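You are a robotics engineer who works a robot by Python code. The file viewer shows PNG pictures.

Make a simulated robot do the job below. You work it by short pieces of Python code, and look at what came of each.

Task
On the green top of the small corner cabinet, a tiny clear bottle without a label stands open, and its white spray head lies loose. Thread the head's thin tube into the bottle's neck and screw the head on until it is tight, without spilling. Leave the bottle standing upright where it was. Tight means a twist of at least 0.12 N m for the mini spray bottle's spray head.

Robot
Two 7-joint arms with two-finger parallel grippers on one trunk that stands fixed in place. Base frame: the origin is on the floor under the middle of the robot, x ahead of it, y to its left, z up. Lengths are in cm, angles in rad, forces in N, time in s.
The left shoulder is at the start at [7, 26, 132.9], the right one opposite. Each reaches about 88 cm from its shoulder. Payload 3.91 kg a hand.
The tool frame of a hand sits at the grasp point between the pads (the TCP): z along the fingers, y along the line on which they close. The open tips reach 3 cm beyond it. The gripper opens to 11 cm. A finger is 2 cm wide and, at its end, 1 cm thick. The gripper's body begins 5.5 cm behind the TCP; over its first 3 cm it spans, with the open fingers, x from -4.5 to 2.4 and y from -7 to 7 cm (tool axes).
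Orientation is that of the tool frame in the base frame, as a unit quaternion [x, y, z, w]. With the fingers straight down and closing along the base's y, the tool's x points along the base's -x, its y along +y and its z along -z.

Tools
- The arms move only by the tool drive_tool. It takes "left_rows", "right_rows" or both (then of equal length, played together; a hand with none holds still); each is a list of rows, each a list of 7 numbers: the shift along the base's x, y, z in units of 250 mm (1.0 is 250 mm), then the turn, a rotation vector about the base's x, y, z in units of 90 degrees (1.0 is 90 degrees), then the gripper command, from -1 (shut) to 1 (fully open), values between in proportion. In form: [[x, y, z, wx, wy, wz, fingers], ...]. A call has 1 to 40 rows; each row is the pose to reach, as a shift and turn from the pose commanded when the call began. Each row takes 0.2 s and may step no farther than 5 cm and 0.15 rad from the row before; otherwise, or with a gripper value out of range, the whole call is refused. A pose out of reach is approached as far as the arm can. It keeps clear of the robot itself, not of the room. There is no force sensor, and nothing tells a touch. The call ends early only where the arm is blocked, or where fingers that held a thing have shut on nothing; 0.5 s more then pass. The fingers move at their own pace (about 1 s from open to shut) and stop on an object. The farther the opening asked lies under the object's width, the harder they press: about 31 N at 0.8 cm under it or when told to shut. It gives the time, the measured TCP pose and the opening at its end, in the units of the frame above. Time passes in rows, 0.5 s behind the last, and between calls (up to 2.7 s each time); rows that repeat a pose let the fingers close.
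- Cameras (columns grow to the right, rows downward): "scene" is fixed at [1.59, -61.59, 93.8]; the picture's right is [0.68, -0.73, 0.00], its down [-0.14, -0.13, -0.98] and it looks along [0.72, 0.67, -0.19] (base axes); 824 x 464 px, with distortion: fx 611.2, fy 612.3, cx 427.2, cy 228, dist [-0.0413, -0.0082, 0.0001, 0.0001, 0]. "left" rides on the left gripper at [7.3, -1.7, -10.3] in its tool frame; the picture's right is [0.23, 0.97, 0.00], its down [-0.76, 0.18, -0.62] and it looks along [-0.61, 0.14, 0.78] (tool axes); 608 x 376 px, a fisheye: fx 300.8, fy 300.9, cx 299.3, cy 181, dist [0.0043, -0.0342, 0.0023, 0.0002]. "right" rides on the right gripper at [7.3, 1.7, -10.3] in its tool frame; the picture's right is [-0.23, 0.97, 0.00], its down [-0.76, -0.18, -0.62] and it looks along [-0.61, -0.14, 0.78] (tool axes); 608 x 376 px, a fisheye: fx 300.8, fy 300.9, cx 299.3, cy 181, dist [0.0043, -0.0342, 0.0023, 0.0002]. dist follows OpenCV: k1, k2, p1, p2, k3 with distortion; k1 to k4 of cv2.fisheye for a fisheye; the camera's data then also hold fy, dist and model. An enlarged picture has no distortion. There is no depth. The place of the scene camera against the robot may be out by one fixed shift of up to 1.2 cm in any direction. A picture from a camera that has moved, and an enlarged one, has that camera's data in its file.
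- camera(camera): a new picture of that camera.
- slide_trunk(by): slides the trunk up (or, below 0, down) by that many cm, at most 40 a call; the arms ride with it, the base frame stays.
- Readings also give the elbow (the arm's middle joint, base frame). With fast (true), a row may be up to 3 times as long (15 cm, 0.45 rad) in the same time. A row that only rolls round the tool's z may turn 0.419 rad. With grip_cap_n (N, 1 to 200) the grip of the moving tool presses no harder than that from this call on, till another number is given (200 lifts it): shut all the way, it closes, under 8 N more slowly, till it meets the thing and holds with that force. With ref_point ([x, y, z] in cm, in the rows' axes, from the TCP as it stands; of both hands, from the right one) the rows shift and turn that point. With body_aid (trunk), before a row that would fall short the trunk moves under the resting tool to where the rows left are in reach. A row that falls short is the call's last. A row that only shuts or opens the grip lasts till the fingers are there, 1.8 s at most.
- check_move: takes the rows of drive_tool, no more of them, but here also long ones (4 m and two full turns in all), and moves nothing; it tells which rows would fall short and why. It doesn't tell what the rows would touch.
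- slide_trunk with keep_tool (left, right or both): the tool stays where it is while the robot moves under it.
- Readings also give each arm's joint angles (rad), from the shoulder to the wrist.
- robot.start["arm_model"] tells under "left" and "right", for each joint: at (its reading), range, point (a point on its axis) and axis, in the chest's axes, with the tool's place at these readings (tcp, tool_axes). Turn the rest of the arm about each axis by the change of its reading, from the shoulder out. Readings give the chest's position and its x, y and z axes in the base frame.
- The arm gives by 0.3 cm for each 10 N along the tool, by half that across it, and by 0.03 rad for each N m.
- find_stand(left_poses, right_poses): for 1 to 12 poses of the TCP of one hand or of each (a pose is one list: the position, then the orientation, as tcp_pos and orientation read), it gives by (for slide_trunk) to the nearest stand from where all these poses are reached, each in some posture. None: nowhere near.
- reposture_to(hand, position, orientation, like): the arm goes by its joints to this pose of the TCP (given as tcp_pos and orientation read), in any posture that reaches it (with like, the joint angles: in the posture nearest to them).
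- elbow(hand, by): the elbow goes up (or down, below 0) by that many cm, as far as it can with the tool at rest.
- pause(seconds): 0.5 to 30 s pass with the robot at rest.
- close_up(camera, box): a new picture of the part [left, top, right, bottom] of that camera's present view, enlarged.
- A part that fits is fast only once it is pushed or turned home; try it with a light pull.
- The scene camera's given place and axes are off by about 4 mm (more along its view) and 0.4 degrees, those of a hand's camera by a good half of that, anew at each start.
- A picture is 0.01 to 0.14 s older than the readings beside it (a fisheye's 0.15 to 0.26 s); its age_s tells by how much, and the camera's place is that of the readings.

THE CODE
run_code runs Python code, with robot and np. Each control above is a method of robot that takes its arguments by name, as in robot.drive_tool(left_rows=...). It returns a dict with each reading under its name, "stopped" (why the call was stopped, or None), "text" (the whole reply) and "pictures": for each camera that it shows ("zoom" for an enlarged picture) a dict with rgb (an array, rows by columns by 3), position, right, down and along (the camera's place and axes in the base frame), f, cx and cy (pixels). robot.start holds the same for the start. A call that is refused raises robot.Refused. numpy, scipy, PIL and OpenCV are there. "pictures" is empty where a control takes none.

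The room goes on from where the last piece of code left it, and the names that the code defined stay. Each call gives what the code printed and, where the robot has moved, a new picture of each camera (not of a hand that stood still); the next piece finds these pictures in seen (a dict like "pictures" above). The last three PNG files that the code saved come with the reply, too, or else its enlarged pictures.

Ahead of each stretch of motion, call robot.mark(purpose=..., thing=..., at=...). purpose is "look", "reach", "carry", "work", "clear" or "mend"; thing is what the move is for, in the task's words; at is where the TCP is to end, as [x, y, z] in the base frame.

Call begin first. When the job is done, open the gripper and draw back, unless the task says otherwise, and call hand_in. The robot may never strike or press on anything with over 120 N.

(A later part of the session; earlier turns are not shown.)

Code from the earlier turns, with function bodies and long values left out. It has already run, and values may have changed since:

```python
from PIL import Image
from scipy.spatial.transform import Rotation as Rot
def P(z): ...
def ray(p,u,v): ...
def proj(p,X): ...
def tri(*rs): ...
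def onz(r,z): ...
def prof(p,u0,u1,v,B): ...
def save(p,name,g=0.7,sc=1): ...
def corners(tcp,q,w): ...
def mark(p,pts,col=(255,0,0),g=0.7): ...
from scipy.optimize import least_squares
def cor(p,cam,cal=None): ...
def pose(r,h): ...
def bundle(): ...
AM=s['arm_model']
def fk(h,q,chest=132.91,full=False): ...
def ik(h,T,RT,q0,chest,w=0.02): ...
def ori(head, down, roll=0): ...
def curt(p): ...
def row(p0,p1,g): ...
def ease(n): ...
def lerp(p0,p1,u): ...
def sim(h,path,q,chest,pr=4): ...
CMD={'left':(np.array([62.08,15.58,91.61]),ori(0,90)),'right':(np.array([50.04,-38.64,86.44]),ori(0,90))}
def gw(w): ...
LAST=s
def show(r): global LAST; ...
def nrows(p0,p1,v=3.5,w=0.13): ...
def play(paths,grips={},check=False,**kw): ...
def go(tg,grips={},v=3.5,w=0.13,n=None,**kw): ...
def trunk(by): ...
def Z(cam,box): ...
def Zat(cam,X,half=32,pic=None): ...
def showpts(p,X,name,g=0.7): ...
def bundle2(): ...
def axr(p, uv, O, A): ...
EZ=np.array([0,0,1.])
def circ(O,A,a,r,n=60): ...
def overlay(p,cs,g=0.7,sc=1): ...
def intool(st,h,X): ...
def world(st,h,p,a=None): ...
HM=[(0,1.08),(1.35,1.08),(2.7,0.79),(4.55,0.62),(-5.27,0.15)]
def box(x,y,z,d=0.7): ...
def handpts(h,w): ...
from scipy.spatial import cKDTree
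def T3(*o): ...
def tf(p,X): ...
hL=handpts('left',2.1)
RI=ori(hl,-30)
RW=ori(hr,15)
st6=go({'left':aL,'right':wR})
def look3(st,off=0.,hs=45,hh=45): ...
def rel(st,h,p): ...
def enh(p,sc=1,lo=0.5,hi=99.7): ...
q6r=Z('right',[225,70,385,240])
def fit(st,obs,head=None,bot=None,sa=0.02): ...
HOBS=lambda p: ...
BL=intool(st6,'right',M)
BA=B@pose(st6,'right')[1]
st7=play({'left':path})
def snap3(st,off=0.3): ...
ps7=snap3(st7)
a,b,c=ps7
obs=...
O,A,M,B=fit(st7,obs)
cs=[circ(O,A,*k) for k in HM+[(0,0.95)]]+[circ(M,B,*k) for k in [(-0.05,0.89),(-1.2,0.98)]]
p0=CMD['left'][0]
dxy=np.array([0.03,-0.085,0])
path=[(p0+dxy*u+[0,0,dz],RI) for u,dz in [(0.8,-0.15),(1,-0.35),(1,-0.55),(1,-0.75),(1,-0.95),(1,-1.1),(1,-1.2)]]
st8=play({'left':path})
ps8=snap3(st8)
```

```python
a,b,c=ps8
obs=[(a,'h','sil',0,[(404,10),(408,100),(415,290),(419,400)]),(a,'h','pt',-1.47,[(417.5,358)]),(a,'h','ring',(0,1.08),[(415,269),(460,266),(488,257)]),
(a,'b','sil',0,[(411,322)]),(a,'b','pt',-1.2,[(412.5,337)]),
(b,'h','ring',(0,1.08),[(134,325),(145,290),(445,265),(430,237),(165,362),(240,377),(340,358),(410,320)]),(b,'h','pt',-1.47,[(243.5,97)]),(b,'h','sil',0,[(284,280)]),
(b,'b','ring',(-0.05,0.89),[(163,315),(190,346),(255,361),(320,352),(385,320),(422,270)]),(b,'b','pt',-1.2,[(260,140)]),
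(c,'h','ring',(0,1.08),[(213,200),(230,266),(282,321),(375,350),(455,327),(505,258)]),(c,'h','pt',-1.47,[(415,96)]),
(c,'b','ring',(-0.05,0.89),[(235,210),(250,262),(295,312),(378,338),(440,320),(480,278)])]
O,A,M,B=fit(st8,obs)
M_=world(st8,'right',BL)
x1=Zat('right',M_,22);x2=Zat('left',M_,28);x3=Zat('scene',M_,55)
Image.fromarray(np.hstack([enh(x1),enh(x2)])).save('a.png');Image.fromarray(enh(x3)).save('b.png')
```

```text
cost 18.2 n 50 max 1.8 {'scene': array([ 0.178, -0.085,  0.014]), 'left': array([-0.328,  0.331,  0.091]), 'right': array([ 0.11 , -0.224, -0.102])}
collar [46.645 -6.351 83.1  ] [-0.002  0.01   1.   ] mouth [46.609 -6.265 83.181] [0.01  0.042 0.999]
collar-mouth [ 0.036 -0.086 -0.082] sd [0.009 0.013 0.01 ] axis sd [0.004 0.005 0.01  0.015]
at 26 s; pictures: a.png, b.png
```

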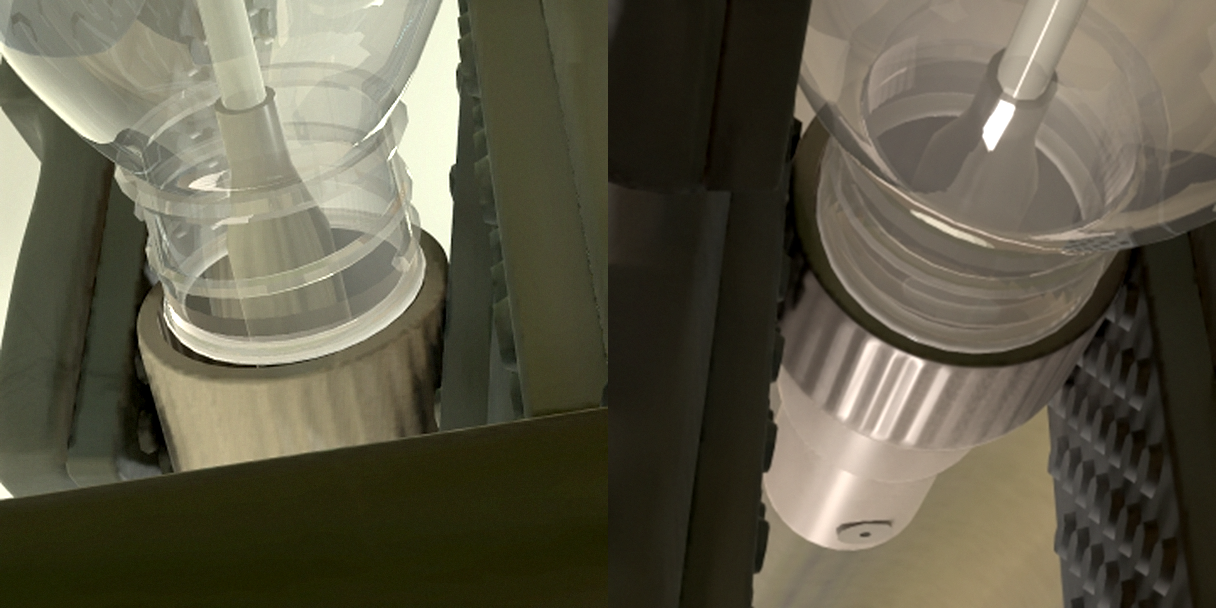

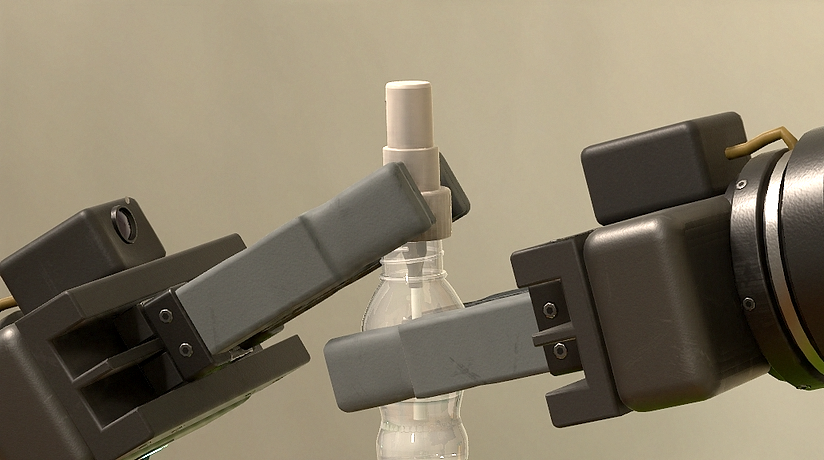

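```python
p0=CMD['left'][0];dxy=np.array([-0.03,0.07,0])
path=[(p0+dxy*u+[0,0,dz],RI) for u,dz in [(0.3,0.2),(1,0.35),(1,0.35)]]
robot.mark(purpose='work',thing="spray head onto the bottle's neck",at=[float(x) for x in path[-1][0]])
st9=play({'left':path})
def snapfix():
    ps=[Z('scene',[300,160,400,216]),Z('right',[275,178,345,248]),Z('left',[262,95,352,185])]
    for p,n in zip(ps,'abc'): Image.fromarray(enh(p)).save(n+'.png')
    return ps
ps9=snapfix()
```

```text
t 26.7 stopped None chest [0.14, -0.11, 123.81]
left [45.72 -4.63 83.38] err [ 0.072 -0.025  0.246] rot [-0.009 -0.002 -0.001] w 2.04 q [0.169, 0.063, -0.62, 1.133, -0.478, 0.895, -0.017] el [15.68, 26.49, 86.76] 77.4
right [47.16 -7.81 80.46] err [ 0.085 -0.129  0.114] rot [-0.002 -0.004  0.   ] w 3.03 q [1.028, 0.508, -1.787, 1.218, -0.354, 0.922, 0.592] el [35.94, -41.61, 105.25] 14.9
at 27 s; pictures: scene, a.png, b.png, c.png
```

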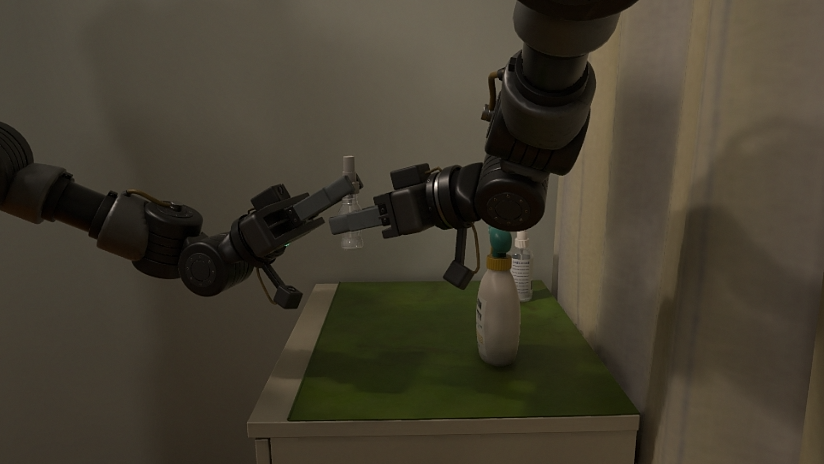

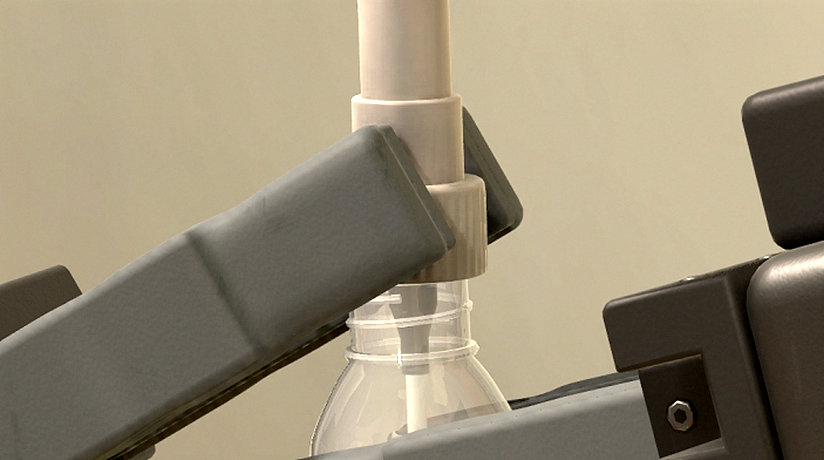

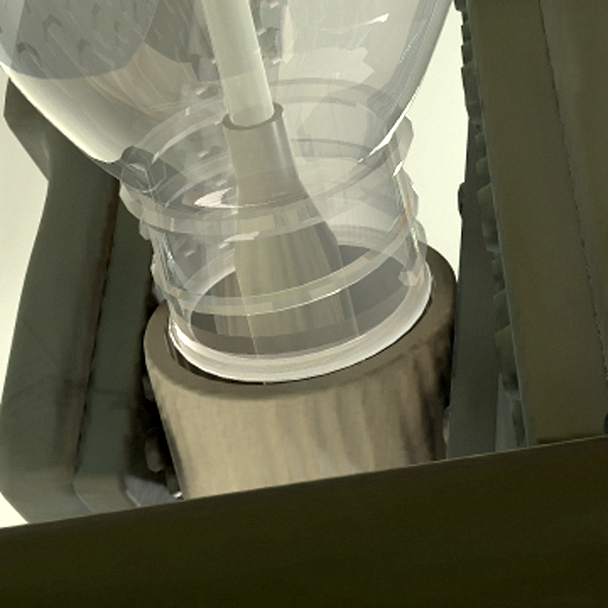

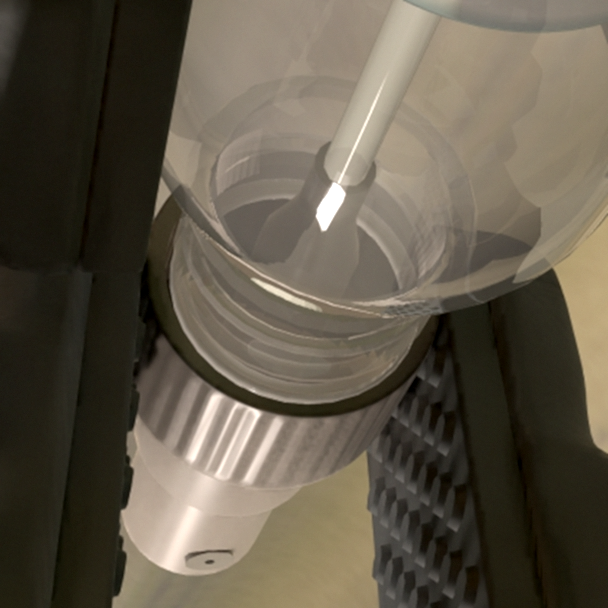

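```python
p0=CMD['left'][0];dxy=np.array([-0.045,0.08,0])
path=[(p0+dxy*u+[0,0,dz],RI) for u,dz in [(1,0.06),(1,0.04),(1,-0.1),(1,-0.25),(1,-0.35)]]
robot.mark(purpose='work',thing="spray head onto the bottle's neck",at=[float(x) for x in path[-1][0]])
st10=play({'left':path})
ps10=snapfix()
```

```text
t 28.0 stopped None chest [0.14, -0.11, 123.81]
left [45.65 -4.52 82.82] err [0.047 0.005 0.036] rot [-0.004  0.    -0.003] w 2.05 q [0.175, 0.063, -0.625, 1.115, -0.478, 0.908, -0.021] el [15.76, 26.71, 86.88] 77.5
right [47.13 -7.76 80.54] err [ 0.055 -0.079  0.194] rot [ 0.002 -0.001  0.002] w 3.02 q [1.028, 0.508, -1.785, 1.22, -0.353, 0.923, 0.593] el [35.94, -41.61, 105.25] 14.9
at 29 s; pictures: scene, left, a.png, b.png, c.png
```

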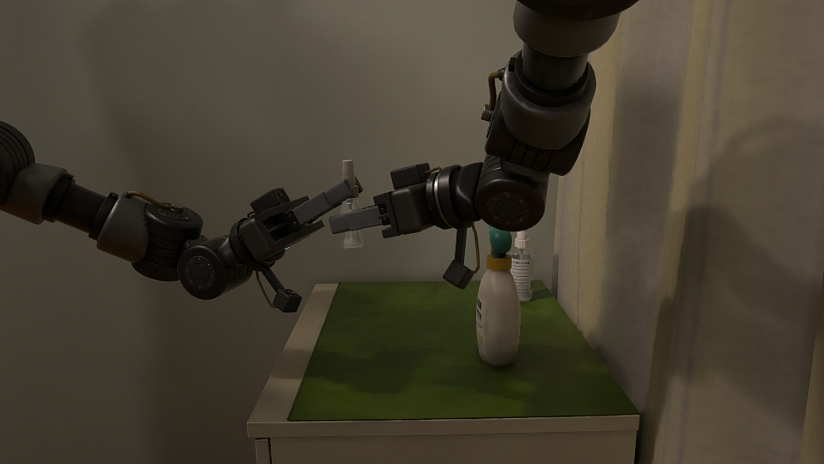

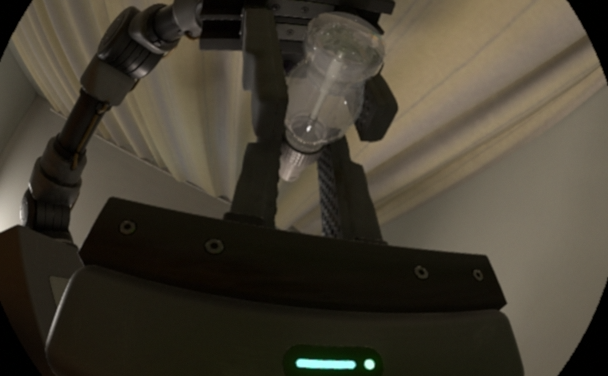

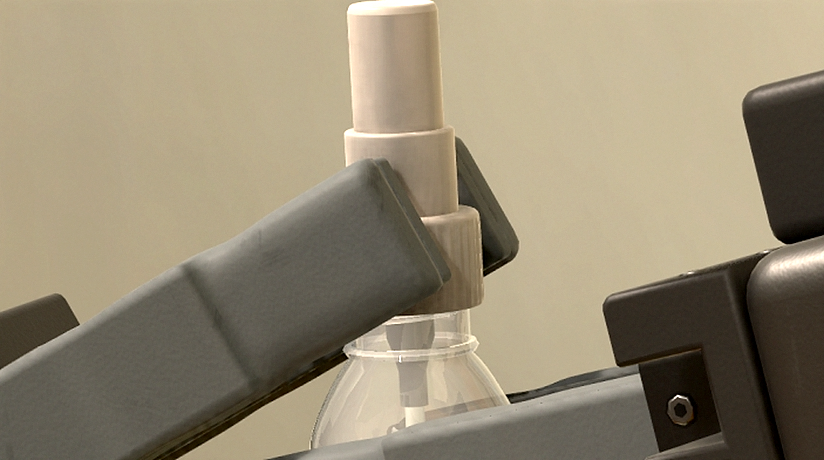

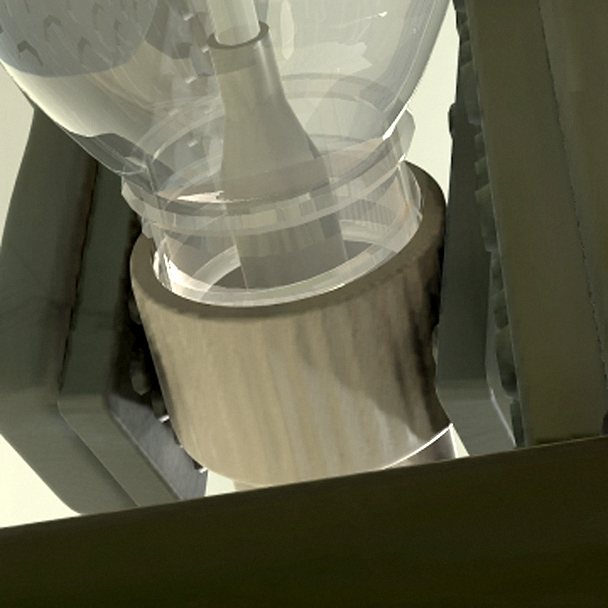

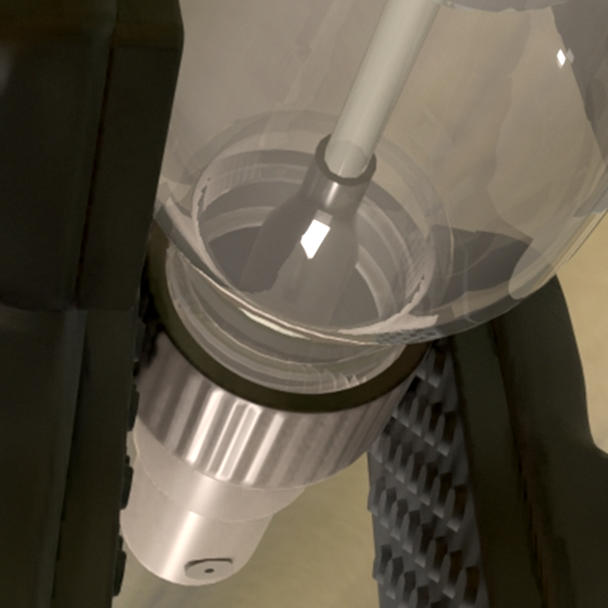

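```python
y1=Z('scene',[260,153,440,253]);y2=Z('right',[225,70,385,240])
Image.fromarray(enh(y1,2)).save('a.png');Image.fromarray(np.hstack([enh(q6r),enh(y2)])).save('b.png')
q=np.array(LAST['left_joint angles']);PV=np.array([46.55,-6.2,83.5])
rng=np.random.default_rng(0);lo,hi=np.array(AM['left']['range']).T
for chs in (123.8,128.8):
    out=[]
    for i in range(60):
        qq,e=ik('left',PV+[0,0,2.4],ori(-60,90),rng.uniform(lo,hi),chs)
        if e<0.01: out.append((np.minimum(qq-lo,hi-qq)[:6].min(),qq))
    out.sort(key=lambda a:-a[0]);print(chs)
    for m,qq in out[:12:2]: print(' ',round(m,3),qq,fk('left',qq,chs,1)[2][3])
for dz in (0,-3,-5):
    path=[(PV+[0,0,dz*u]-2.4*ori(-60,-30+120*u)[:,2],ori(-60,-30+120*u)) for u in ease(20)]
    pr=[(CMD['right'][0]+[0,0,dz*u],RW) for u in ease(20)]
    print('dz',dz);sim('left',path,q,123.8,10);sim('right',pr,np.array(LAST['right_joint angles']),123.8,20);play({'left':path,'right':pr},{'left':gw(3.6)},check=True)
```

```text
123.8
  0.158 [ 1.457 -0.186 -1.836  1.336 -1.308 -0.053  2.054] [ 43.277  16.093 118.831]
  0.046 [ 1.777 -0.356 -2.39   1.468 -0.695  0.272  2.39 ] [ 41.443  10.89  128.702]
  0.015 [ 1.809 -0.386 -2.453  1.479 -0.611  0.296  2.437] [ 40.883   9.965 129.587]
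  0.006 [ 1.354 -0.17  -1.66   1.287 -1.46  -0.191  1.979] [ 42.822  16.586 115.612]
  0.0 [ 1.824 -0.401 -2.482  1.484 -0.572  0.306  2.459] [ 40.599   9.516 129.968]
  0.0 [ 1.35  -0.17  -1.653  1.285 -1.466 -0.196  1.977] [ 42.796  16.594 115.49 ]
128.8
  0.173 [ 1.33  -0.196 -1.828  1.215 -1.293 -0.15   1.944] [ 42.259  15.722 119.314]
  0.106 [ 1.551 -0.295 -2.243  1.324 -0.916  0.134  2.195] [ 42.428  12.707 126.184]
  0.083 [ 0.396 -0.318 -0.591  1.421 -0.072 -1.924 -0.319] [23.008 12.569 97.134]
  0.08 [ 1.263 -0.184 -1.702  1.18  -1.386 -0.252  1.884] [ 41.768  16.103 117.305]
  0.074 [ 0.39  -0.328 -0.56   1.419 -0.145 -1.925 -0.273] [22.839 12.292 97.168]
  0.049 [ 0.381 -0.352 -0.49   1.411 -0.311 -1.93  -0.169] [22.551 11.61  97.329]
dz 0
left 9 [ 0.234  0.195 -0.631  1.878 -0.715 -0.69   0.554] 0.0 el [18.097 31.58  87.927] curt [79.243 56.673 50.313]
left 19 [ 1.35  -0.17  -1.653  1.285 -1.466 -0.196  1.977] 0.0 el [ 42.796  16.594 115.49 ] curt [51.185 31.48  32.415]
right 19 [ 1.024  0.504 -1.786  1.215 -0.352  0.922  0.593] 0.0 el [ 36.19  -41.619 105.264] curt [14.7   13.365 14.648]
every row is in reach
dz -3
left 9 [ 0.213  0.192 -0.632  1.84  -0.678 -0.659  0.495] 0.0 el [17.363 31.445 87.687] curt [79.666 56.875 50.313]
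left 19 [ 1.263 -0.175 -1.62   1.207 -1.466 -0.285  1.898] 0.0 el [ 41.931  16.41  112.543] curt [51.667 31.207 32.415]
right 19 [ 0.986  0.449 -1.815  1.092 -0.33   0.98   0.558] 0.0 el [ 36.079 -39.725 103.66 ] curt [16.117 13.741 14.648]
every row is in reach
dz -5
left 9 [ 0.202  0.19  -0.634  1.813 -0.655 -0.638  0.459] 0.0 el [16.939 31.353 87.554] curt [79.901 56.993 50.313]
left 19 [ 1.201 -0.179 -1.584  1.147 -1.466 -0.353  1.833] 0.0 el [ 41.17   16.248 110.527] curt [52.09  31.076 32.415]
right 19 [ 0.959  0.408 -1.835  0.998 -0.313  1.027  0.538] 0.0 el [ 35.934 -38.248 102.53 ] curt [17.264 14.051 14.648]
every row is in reach
at 36 s; pictures: scene, a.png, b.png
```

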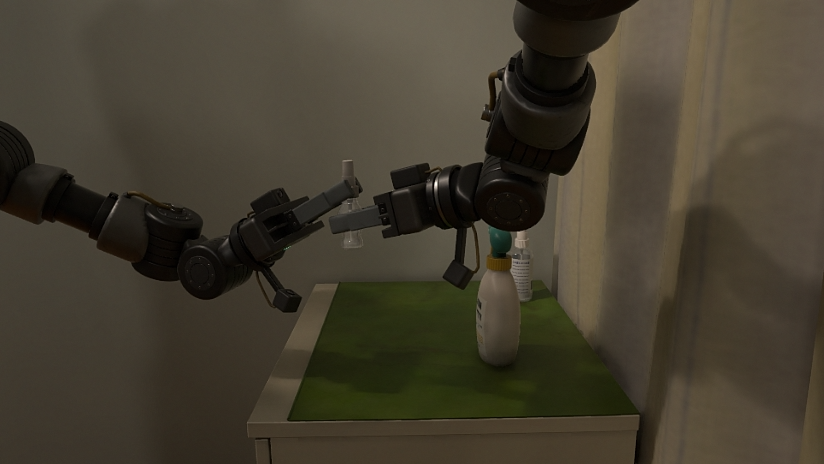

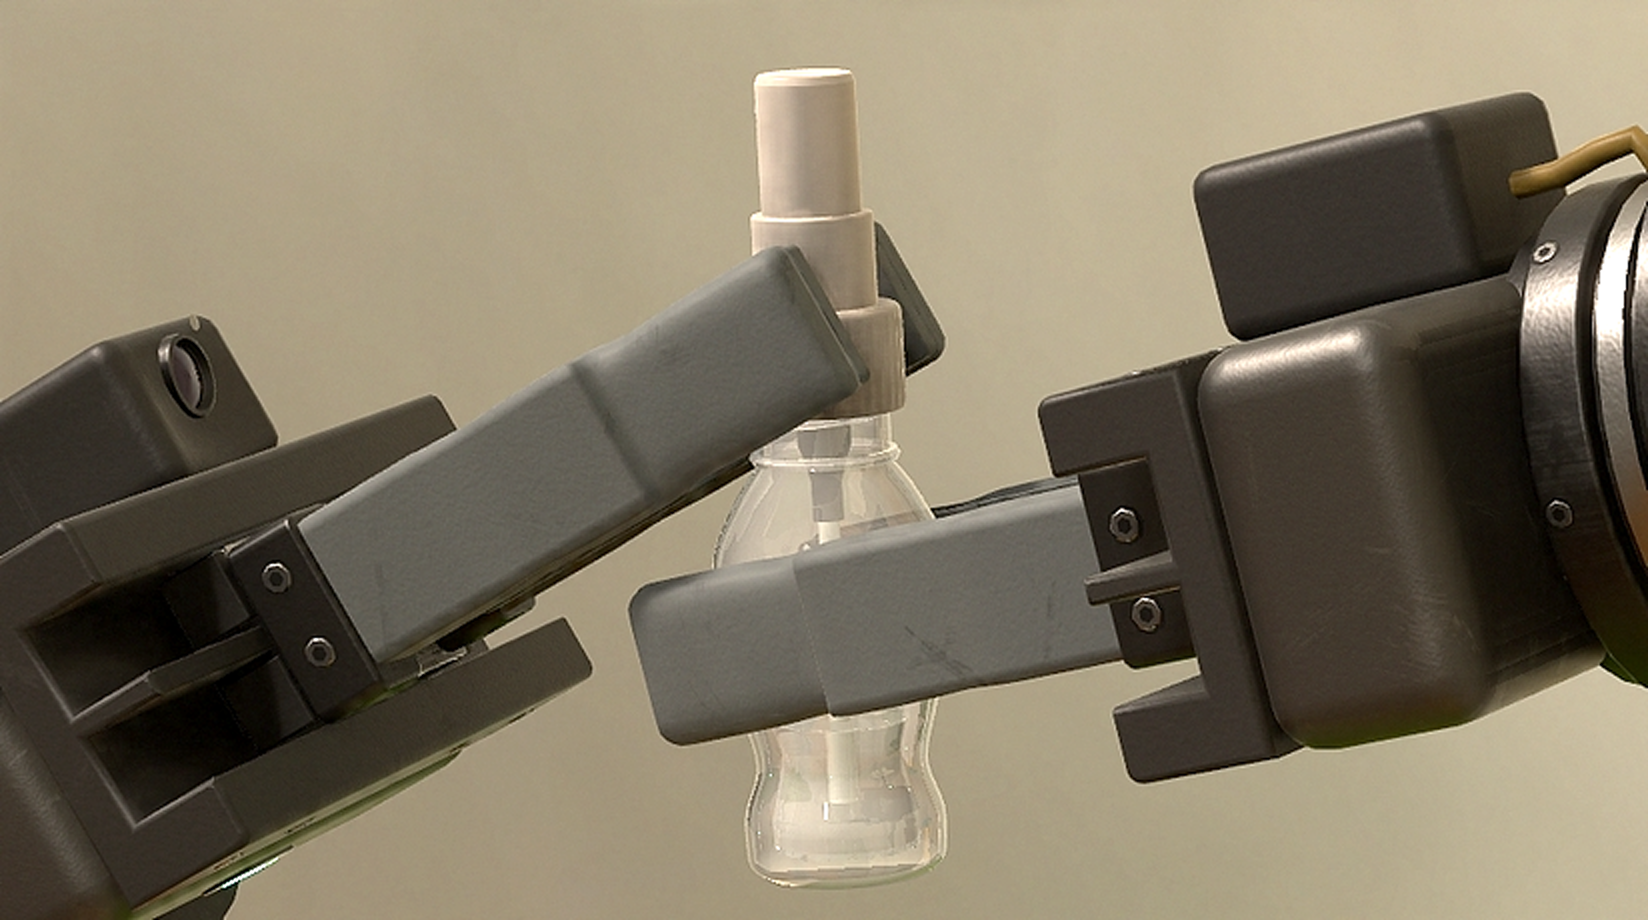

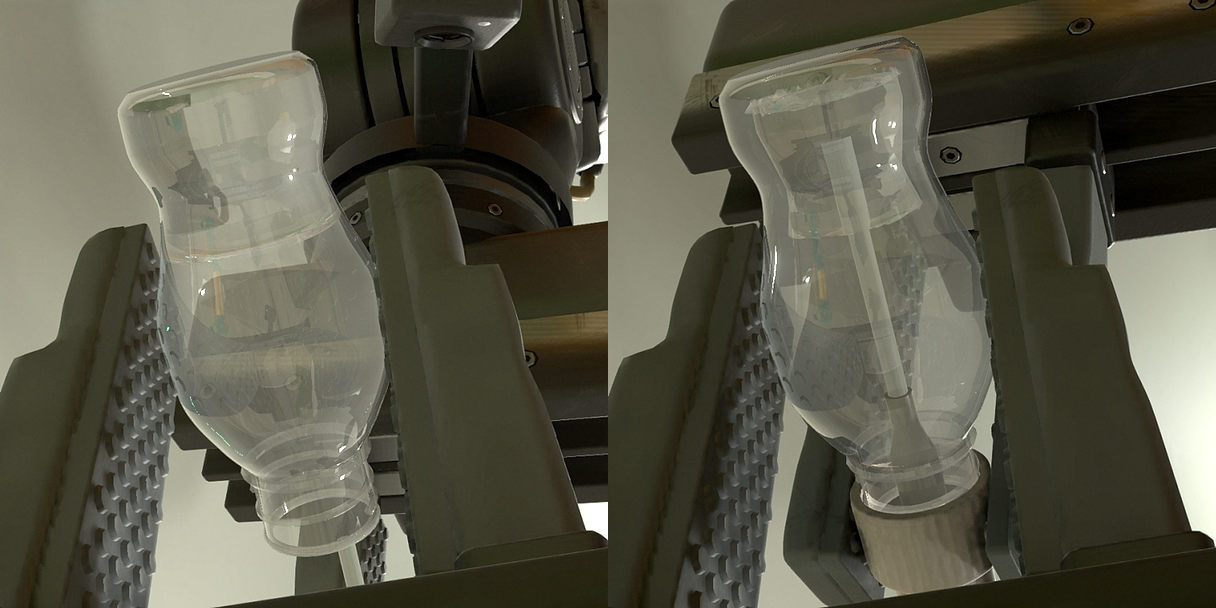

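```python
p0=CMD['left'][0];PV=p0+2.4*RI[:,2];print(PV)
n=20;us=ease(n)
path=[CMD['left']]*3
for u in us:
    R=ori(-60+25*u*u,-30+120*u);d=2.4+5.6*(1-(1-u)**2.5)
    path.append((PV-d*R[:,2],R))
print(max(Rot.from_matrix(b[1]@a[1].T).magnitude() for a,b in zip(path,path[1:])))
sim('left',path,np.array(LAST['left_joint angles']),123.8,4)
pr=[CMD['right']]*len(path)
if play({'left':path,'right':pr},{'left':gw(4.0)},check=True):
    robot.mark(purpose='reach',thing="spray head's collar, from above",at=[float(x) for x in path[-1][0]])
    st11=play({'left':path,'right':pr},{'left':gw(4.0)},grip_cap_n=24)
```

```text
[46.642 -6.325 83.984]
0.13125212711532985
left 3 [ 0.163  0.071 -0.62   1.143 -0.478  0.87  -0.017] 0.0 el [15.607 26.928 86.841] curt [77.714 57.448 50.486]
left 7 [ 0.014  0.2   -0.542  1.629 -0.462  0.203  0.145] 0.0 el [10.165 31.964 86.436] curt [85.122 62.842 55.31 ]
left 11 [ 0.072  0.249 -0.57   2.03  -0.571 -0.631  0.454] 0.0 el [12.246 33.733 86.999] curt [84.901 62.45  55.549]
left 15 [ 0.888  0.215 -1.157  2.064 -1.466 -0.963  2.117] 0.0 el [ 36.913  31.316 101.059] curt [65.753 48.808 48.945]
left 19 [ 1.437 -0.056 -1.596  1.657 -1.466 -0.292  2.58 ] 0.0 el [ 44.236  20.825 118.709] curt [53.159 36.827 37.195]
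left 22 [ 1.511 -0.167 -1.677  1.392 -1.466 -0.041  2.519] 0.0 el [ 43.695  16.723 121.282] curt [50.641 32.044 32.263]
every row is in reach
t 45.0 stopped None chest [0.06, 0.02, 123.94]
left [46.57 -6.34 91.94] err [-0.072 -0.015 -0.044] rot [-0.001 -0.002  0.003] w 4.01 q [1.541, -0.166, -1.728, 1.414, -1.412, -0.009, 2.546] el [43.67, 16.46, 122.5] 50.5
right [47.12 -7.8  80.52] err [ 0.045 -0.119  0.174] rot [ 0.003 -0.002  0.001] w 2.99 q [1.025, 0.504, -1.787, 1.213, -0.353, 0.927, 0.592] el [35.94, -41.61, 105.25] 14.9
at 45 s; pictures: scene, left
```

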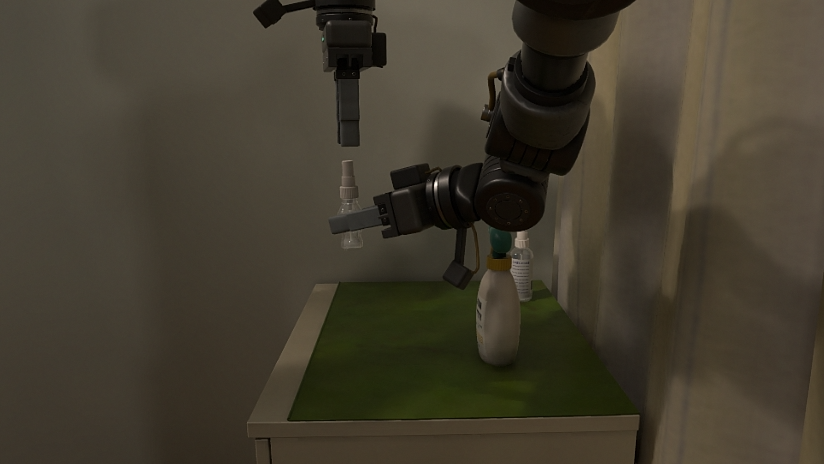

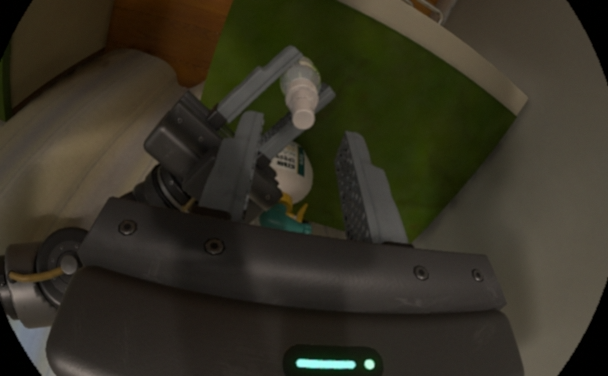

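```python
w1=Z('scene',[230,118,470,252]);w2=Z('left',[235,40,375,180]);w3=Z('right',[225,70,385,240])
Image.fromarray(enh(w1,2)).save('a.png');Image.fromarray(enh(w2,2)).save('b.png');Image.fromarray(enh(w3,2)).save('c.png')
```

```text
at 48 s; pictures: a.png, b.png, c.png
```

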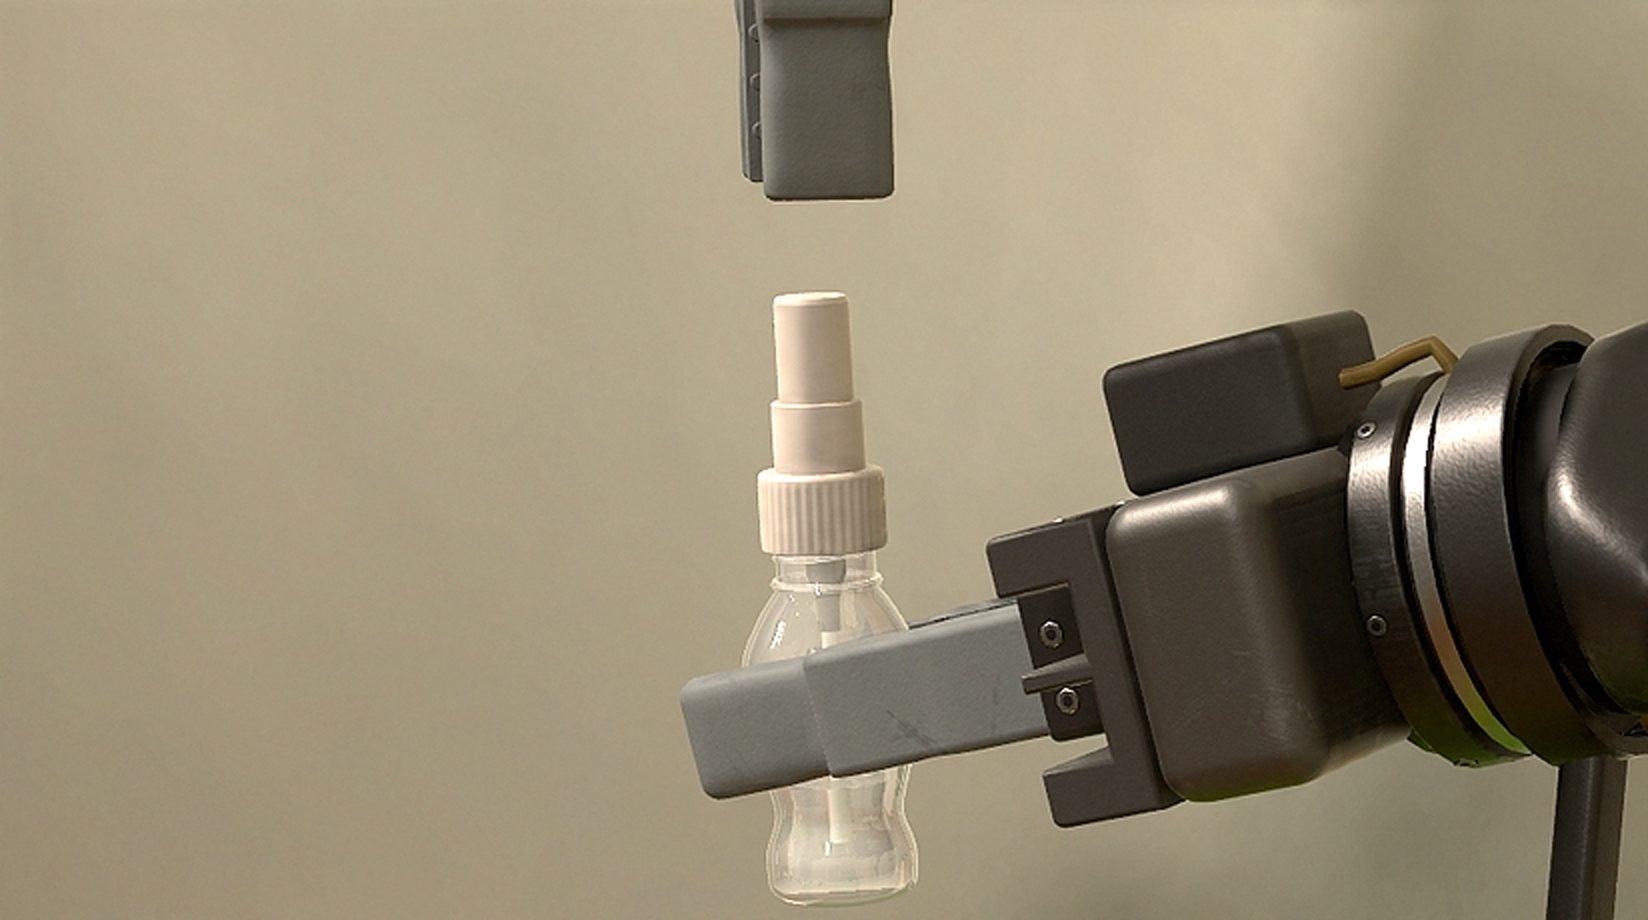

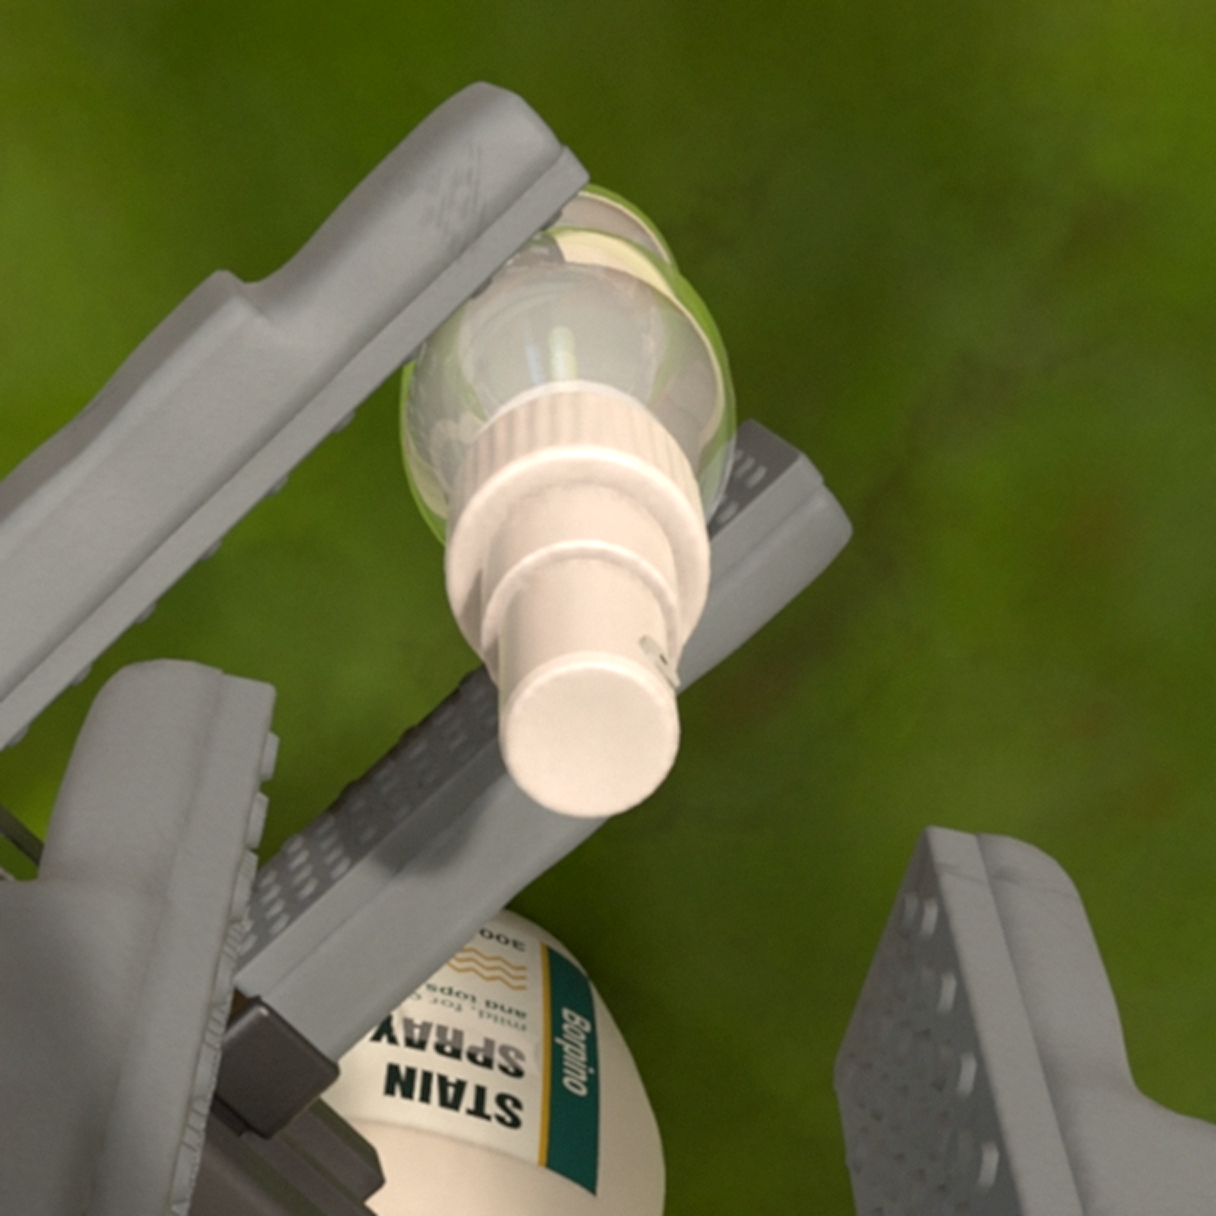

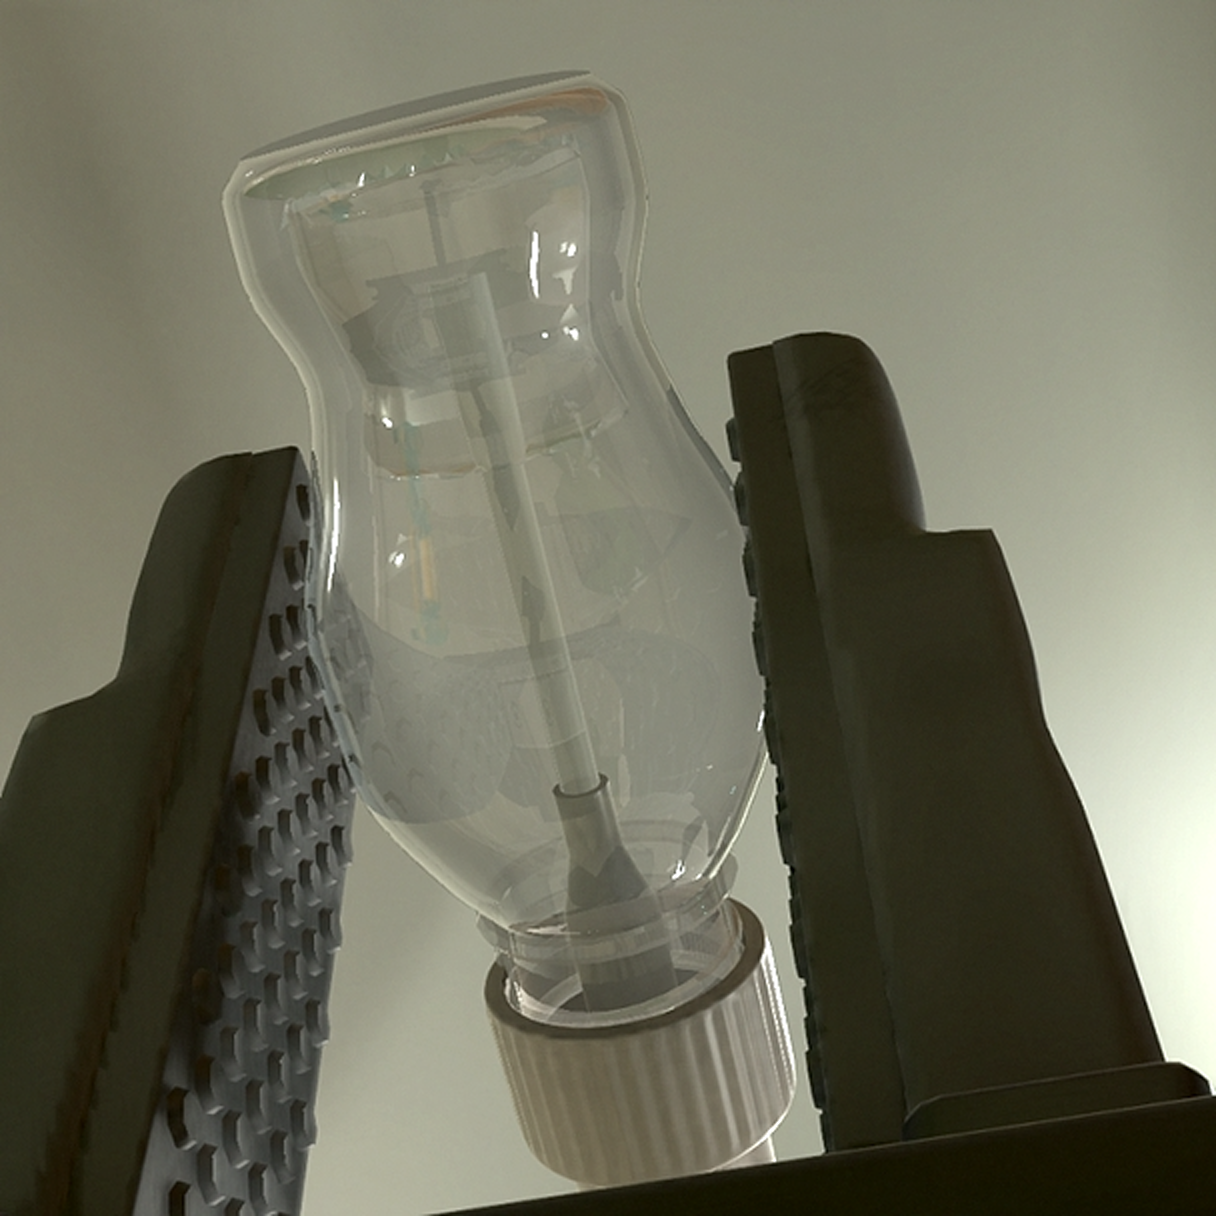

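```python
def h2(l): return [((u+.5)/2-.5,(v+.5)/2-.5) for u,v in l]
def fit1(st,obs,fobs,O0):
    t,R=pose(st,'left');cams=['scene','left','right']
    RY=[(p['cam'],ty,par,ray(cor(p,p['cam']),*uv),p['f']) for p,ty,par,uvs in obs for uv in uvs]
    FY=[(p['cam'],t+R@np.array(X),ray(cor(p,p['cam']),*uv)) for p,X,uv in fobs]
    def un(x):
        A=np.array([x[3],x[4],1]);return O0+x[:3],A/np.linalg.norm(A),dict(zip(cams,x[5:].reshape(3,3)))
    def res(x):
        O,A,T=un(x);r=[]
        for c,ty,par,(o,d),f in RY:
            o=o+T[c];sg=np.hypot(np.linalg.norm(O-o)/f,0.01)
            if ty=='pt': r+=list(np.cross(O+A*par-o,d)/sg)
            elif ty=='sil':
                n=np.cross(d,A);n/=np.linalg.norm(n);v=(O-o)@n;r.append((abs(v)-par if par else v)/sg)
            else:
                C=O+A*par[0];X=o+d*((C-o)@A)/(d@A);e=X-C;rr=np.linalg.norm(e);e/=rr
                n=np.cross(np.cross(A,e),d);n/=np.linalg.norm(n);r.append((rr-par[1])*abs(e@n)/sg)
        for c,X,(o,d) in FY: r+=list(np.cross(X-o-T[c],d)/0.04)
        return np.r_[r,x[5:]/0.25]
    o=least_squares(res,np.zeros(14));O,A,T=un(o.x);sd=np.sqrt(np.diag(np.linalg.inv(o.jac.T@o.jac)))
    print('cost %.1f'%o.cost,'max',np.abs(o.fun).max().round(1),T);print('collar',O,A,'sd',sd[:5],'in tool',(O-t)@R,A@R)
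    return O,A
hw=2.005+0.085
fobs=[(w2,X,uv) for X,uv in zip([(1,-hw,3),(1,hw,3),(-1,hw,3)],h2([(277,684),(926,825),(831,1080)]))]+[(w1,X,uv) for X,uv in zip([(1,hw,3),(1,-hw,3),(-1,-hw-0.7,3)],h2([(748,182),(763,196),(894,197)]))]
obs=[(w2,'ring',(4.45,0.64),h2([(499,735),(679,732),(592,816),(530,797),(655,792)])),(w2,'ring',(1.28,1.08),h2([(445,565),(710,562),(470,645),(690,635)])),(w2,'ring',(0,1.08),h2([(578,390),(500,415),(650,412)])),(w2,'sil',0,h2([(568,412)])),
(w1,'pt',4.5,h2([(810.5,299)])),(w1,'pt',0,h2([(824,548)])),(w1,'pt',-5.27,h2([(839,841)])),(w1,'sil',0,h2([(842.5,870)])),
(w3,'pt',-1.47,h2([(580,787)])),(w3,'ring',(0,1.08),h2([(484,995),(765,935),(580,1038),(690,1015)])),(w3,'sil',0,h2([(432,168),(474.5,355)]))]
O,A=fit1(st11,obs,fobs,np.array([46.5,-6.2,82.8]))
t,R=pose(st11,'left')
def axis_pose(O,A,head,h):
    rv=np.cross(EZ,A);R=Rot.from_rotvec(rv).as_matrix()@ori(head,90);return (O+A*h,R)
off=CMD['left'][0]-t;print('off',off)
g1=axis_pose(O+off,A,-15,3.15)
sim('left',[g1],np.array(LAST['left_joint angles']),123.9)
turn=[axis_pose(O+off,A,-15-325*u,3.15-0.3*u) for u in ease(24)]
sim('left',turn,np.array(LAST['left_joint angles']),123.9,8)
print([round(cKDTree(tf(CMD['right'],handpts('right',3.0))).query(tf(p,hL))[0].min(),1) for p in turn])
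play({'left':[g1]+turn},{'left':gw(2.1)},check=True)
```

```text
cost 22.1 max 2.1 {'scene': array([-0.089, -0.5  ,  0.004]), 'left': array([-0.058, -0.063,  0.115]), 'right': array([ 0.127, -0.158, -0.149])}
collar [46.578 -6.292 82.597] [-0.012  0.028  1.   ] sd [0.027 0.022 0.034 0.003 0.003] in tool [0.039 0.038 9.343] [ 0.024  0.016 -1.   ]
off [0.072 0.015 0.044]
left 0 [ 1.404 -0.155 -1.756  1.346 -1.351 -0.136  2.81 ] 0.0 el [ 43.29   17.197 117.229] curt [51.262 32.457 32.923]
left 7 [ 1.575 -0.209 -2.045  1.417 -1.074  0.06   1.197] 0.0 el [ 43.43   15.504 122.654] curt [49.966 33.491 32.915]
left 15 [ 1.797 -0.367 -2.447  1.495 -0.601  0.251 -0.7  ] 0.0 el [ 41.24   10.616 129.347] curt [48.059 34.875 32.921]
left 23 [ 1.826 -0.401 -2.512  1.503 -0.515  0.271 -2.409] 0.0 el [ 40.628   9.584 130.09 ] curt [47.762 35.043 32.917]
[np.float64(1.3), np.float64(1.3), np.float64(1.2), np.float64(1.3), np.float64(1.4), np.float64(1.4), np.float64(1.2), np.float64(1.2), np.float64(1.2), np.float64(1.2), np.float64(1.2), np.float64(1.1), np.float64(1.1), np.float64(1.1), np.float64(1.1), np.float64(1.2), np.float64(1.3), np.float64(1.1), np.float64(1.0), np.float64(1.0), np.float64(1.0), np.float64(1.0), np.float64(1.0), np.float64(1.0)]
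left hand would fall short: row 16, 17, 18, 19, 20, 21, 22, 23, 24, 25 (row 16: joint 5, 7 at its end (1 is at the shoulder); short by 0.2 cm and 2.356 rad; another posture of the arm reaches the last pose; with body_aid the robot looks for a place from which the rows are in reach)
at 51 s; pictures: scene
```

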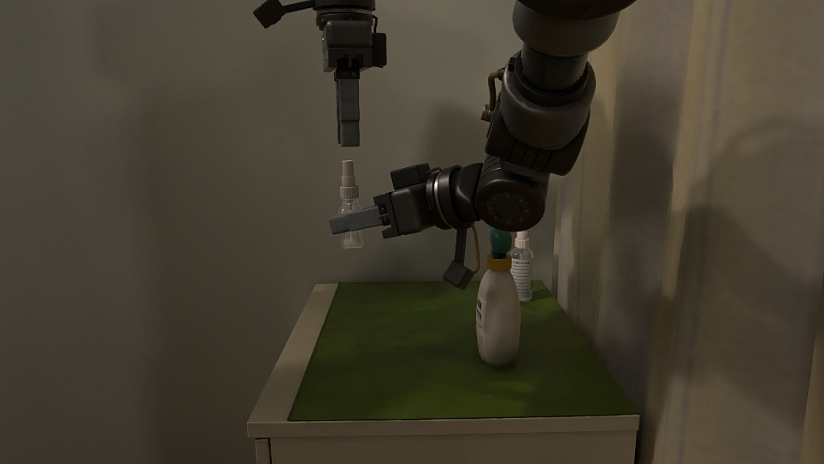

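```python
AS=A.copy();OS=O+off*0.5
g1=axis_pose(OS,AS,-17,3.1)
robot.mark(purpose='reach',thing="spray head's collar",at=[float(x) for x in g1[0]])
st12=go({'left':g1},{'left':gw(3.2)},v=1.8)
def snapw():
    ps=[Z('scene',[260,153,440,253]),Z('left',[245,75,365,195]),Z('right',[225,70,385,240])]
    Image.fromarray(enh(ps[0],2)).save('a.png');Image.fromarray(np.hstack([enh(ps[1]),enh(ps[2])])).save('b.png')
    return ps
ps12=snapw()
```

```text
t 52.8 stopped None chest [0.08, 0.01, 123.9]
left [46.54 -6.21 85.67] err [-0.036 -0.012 -0.048] rot [-0.001 -0.006  0.002] w 3.31 q [1.471, -0.168, -1.871, 1.382, -1.244, -0.061, 2.833] el [43.11, 16.75, 119.22] 51.1
right [47.13 -7.81 80.52] err [ 0.055 -0.129  0.174] rot [0.003 0.001 0.003] w 2.99 q [1.025, 0.506, -1.785, 1.215, -0.353, 0.925, 0.592] el [35.94, -41.61, 105.25] 14.9
at 53 s; pictures: scene, left, a.png, b.png
```

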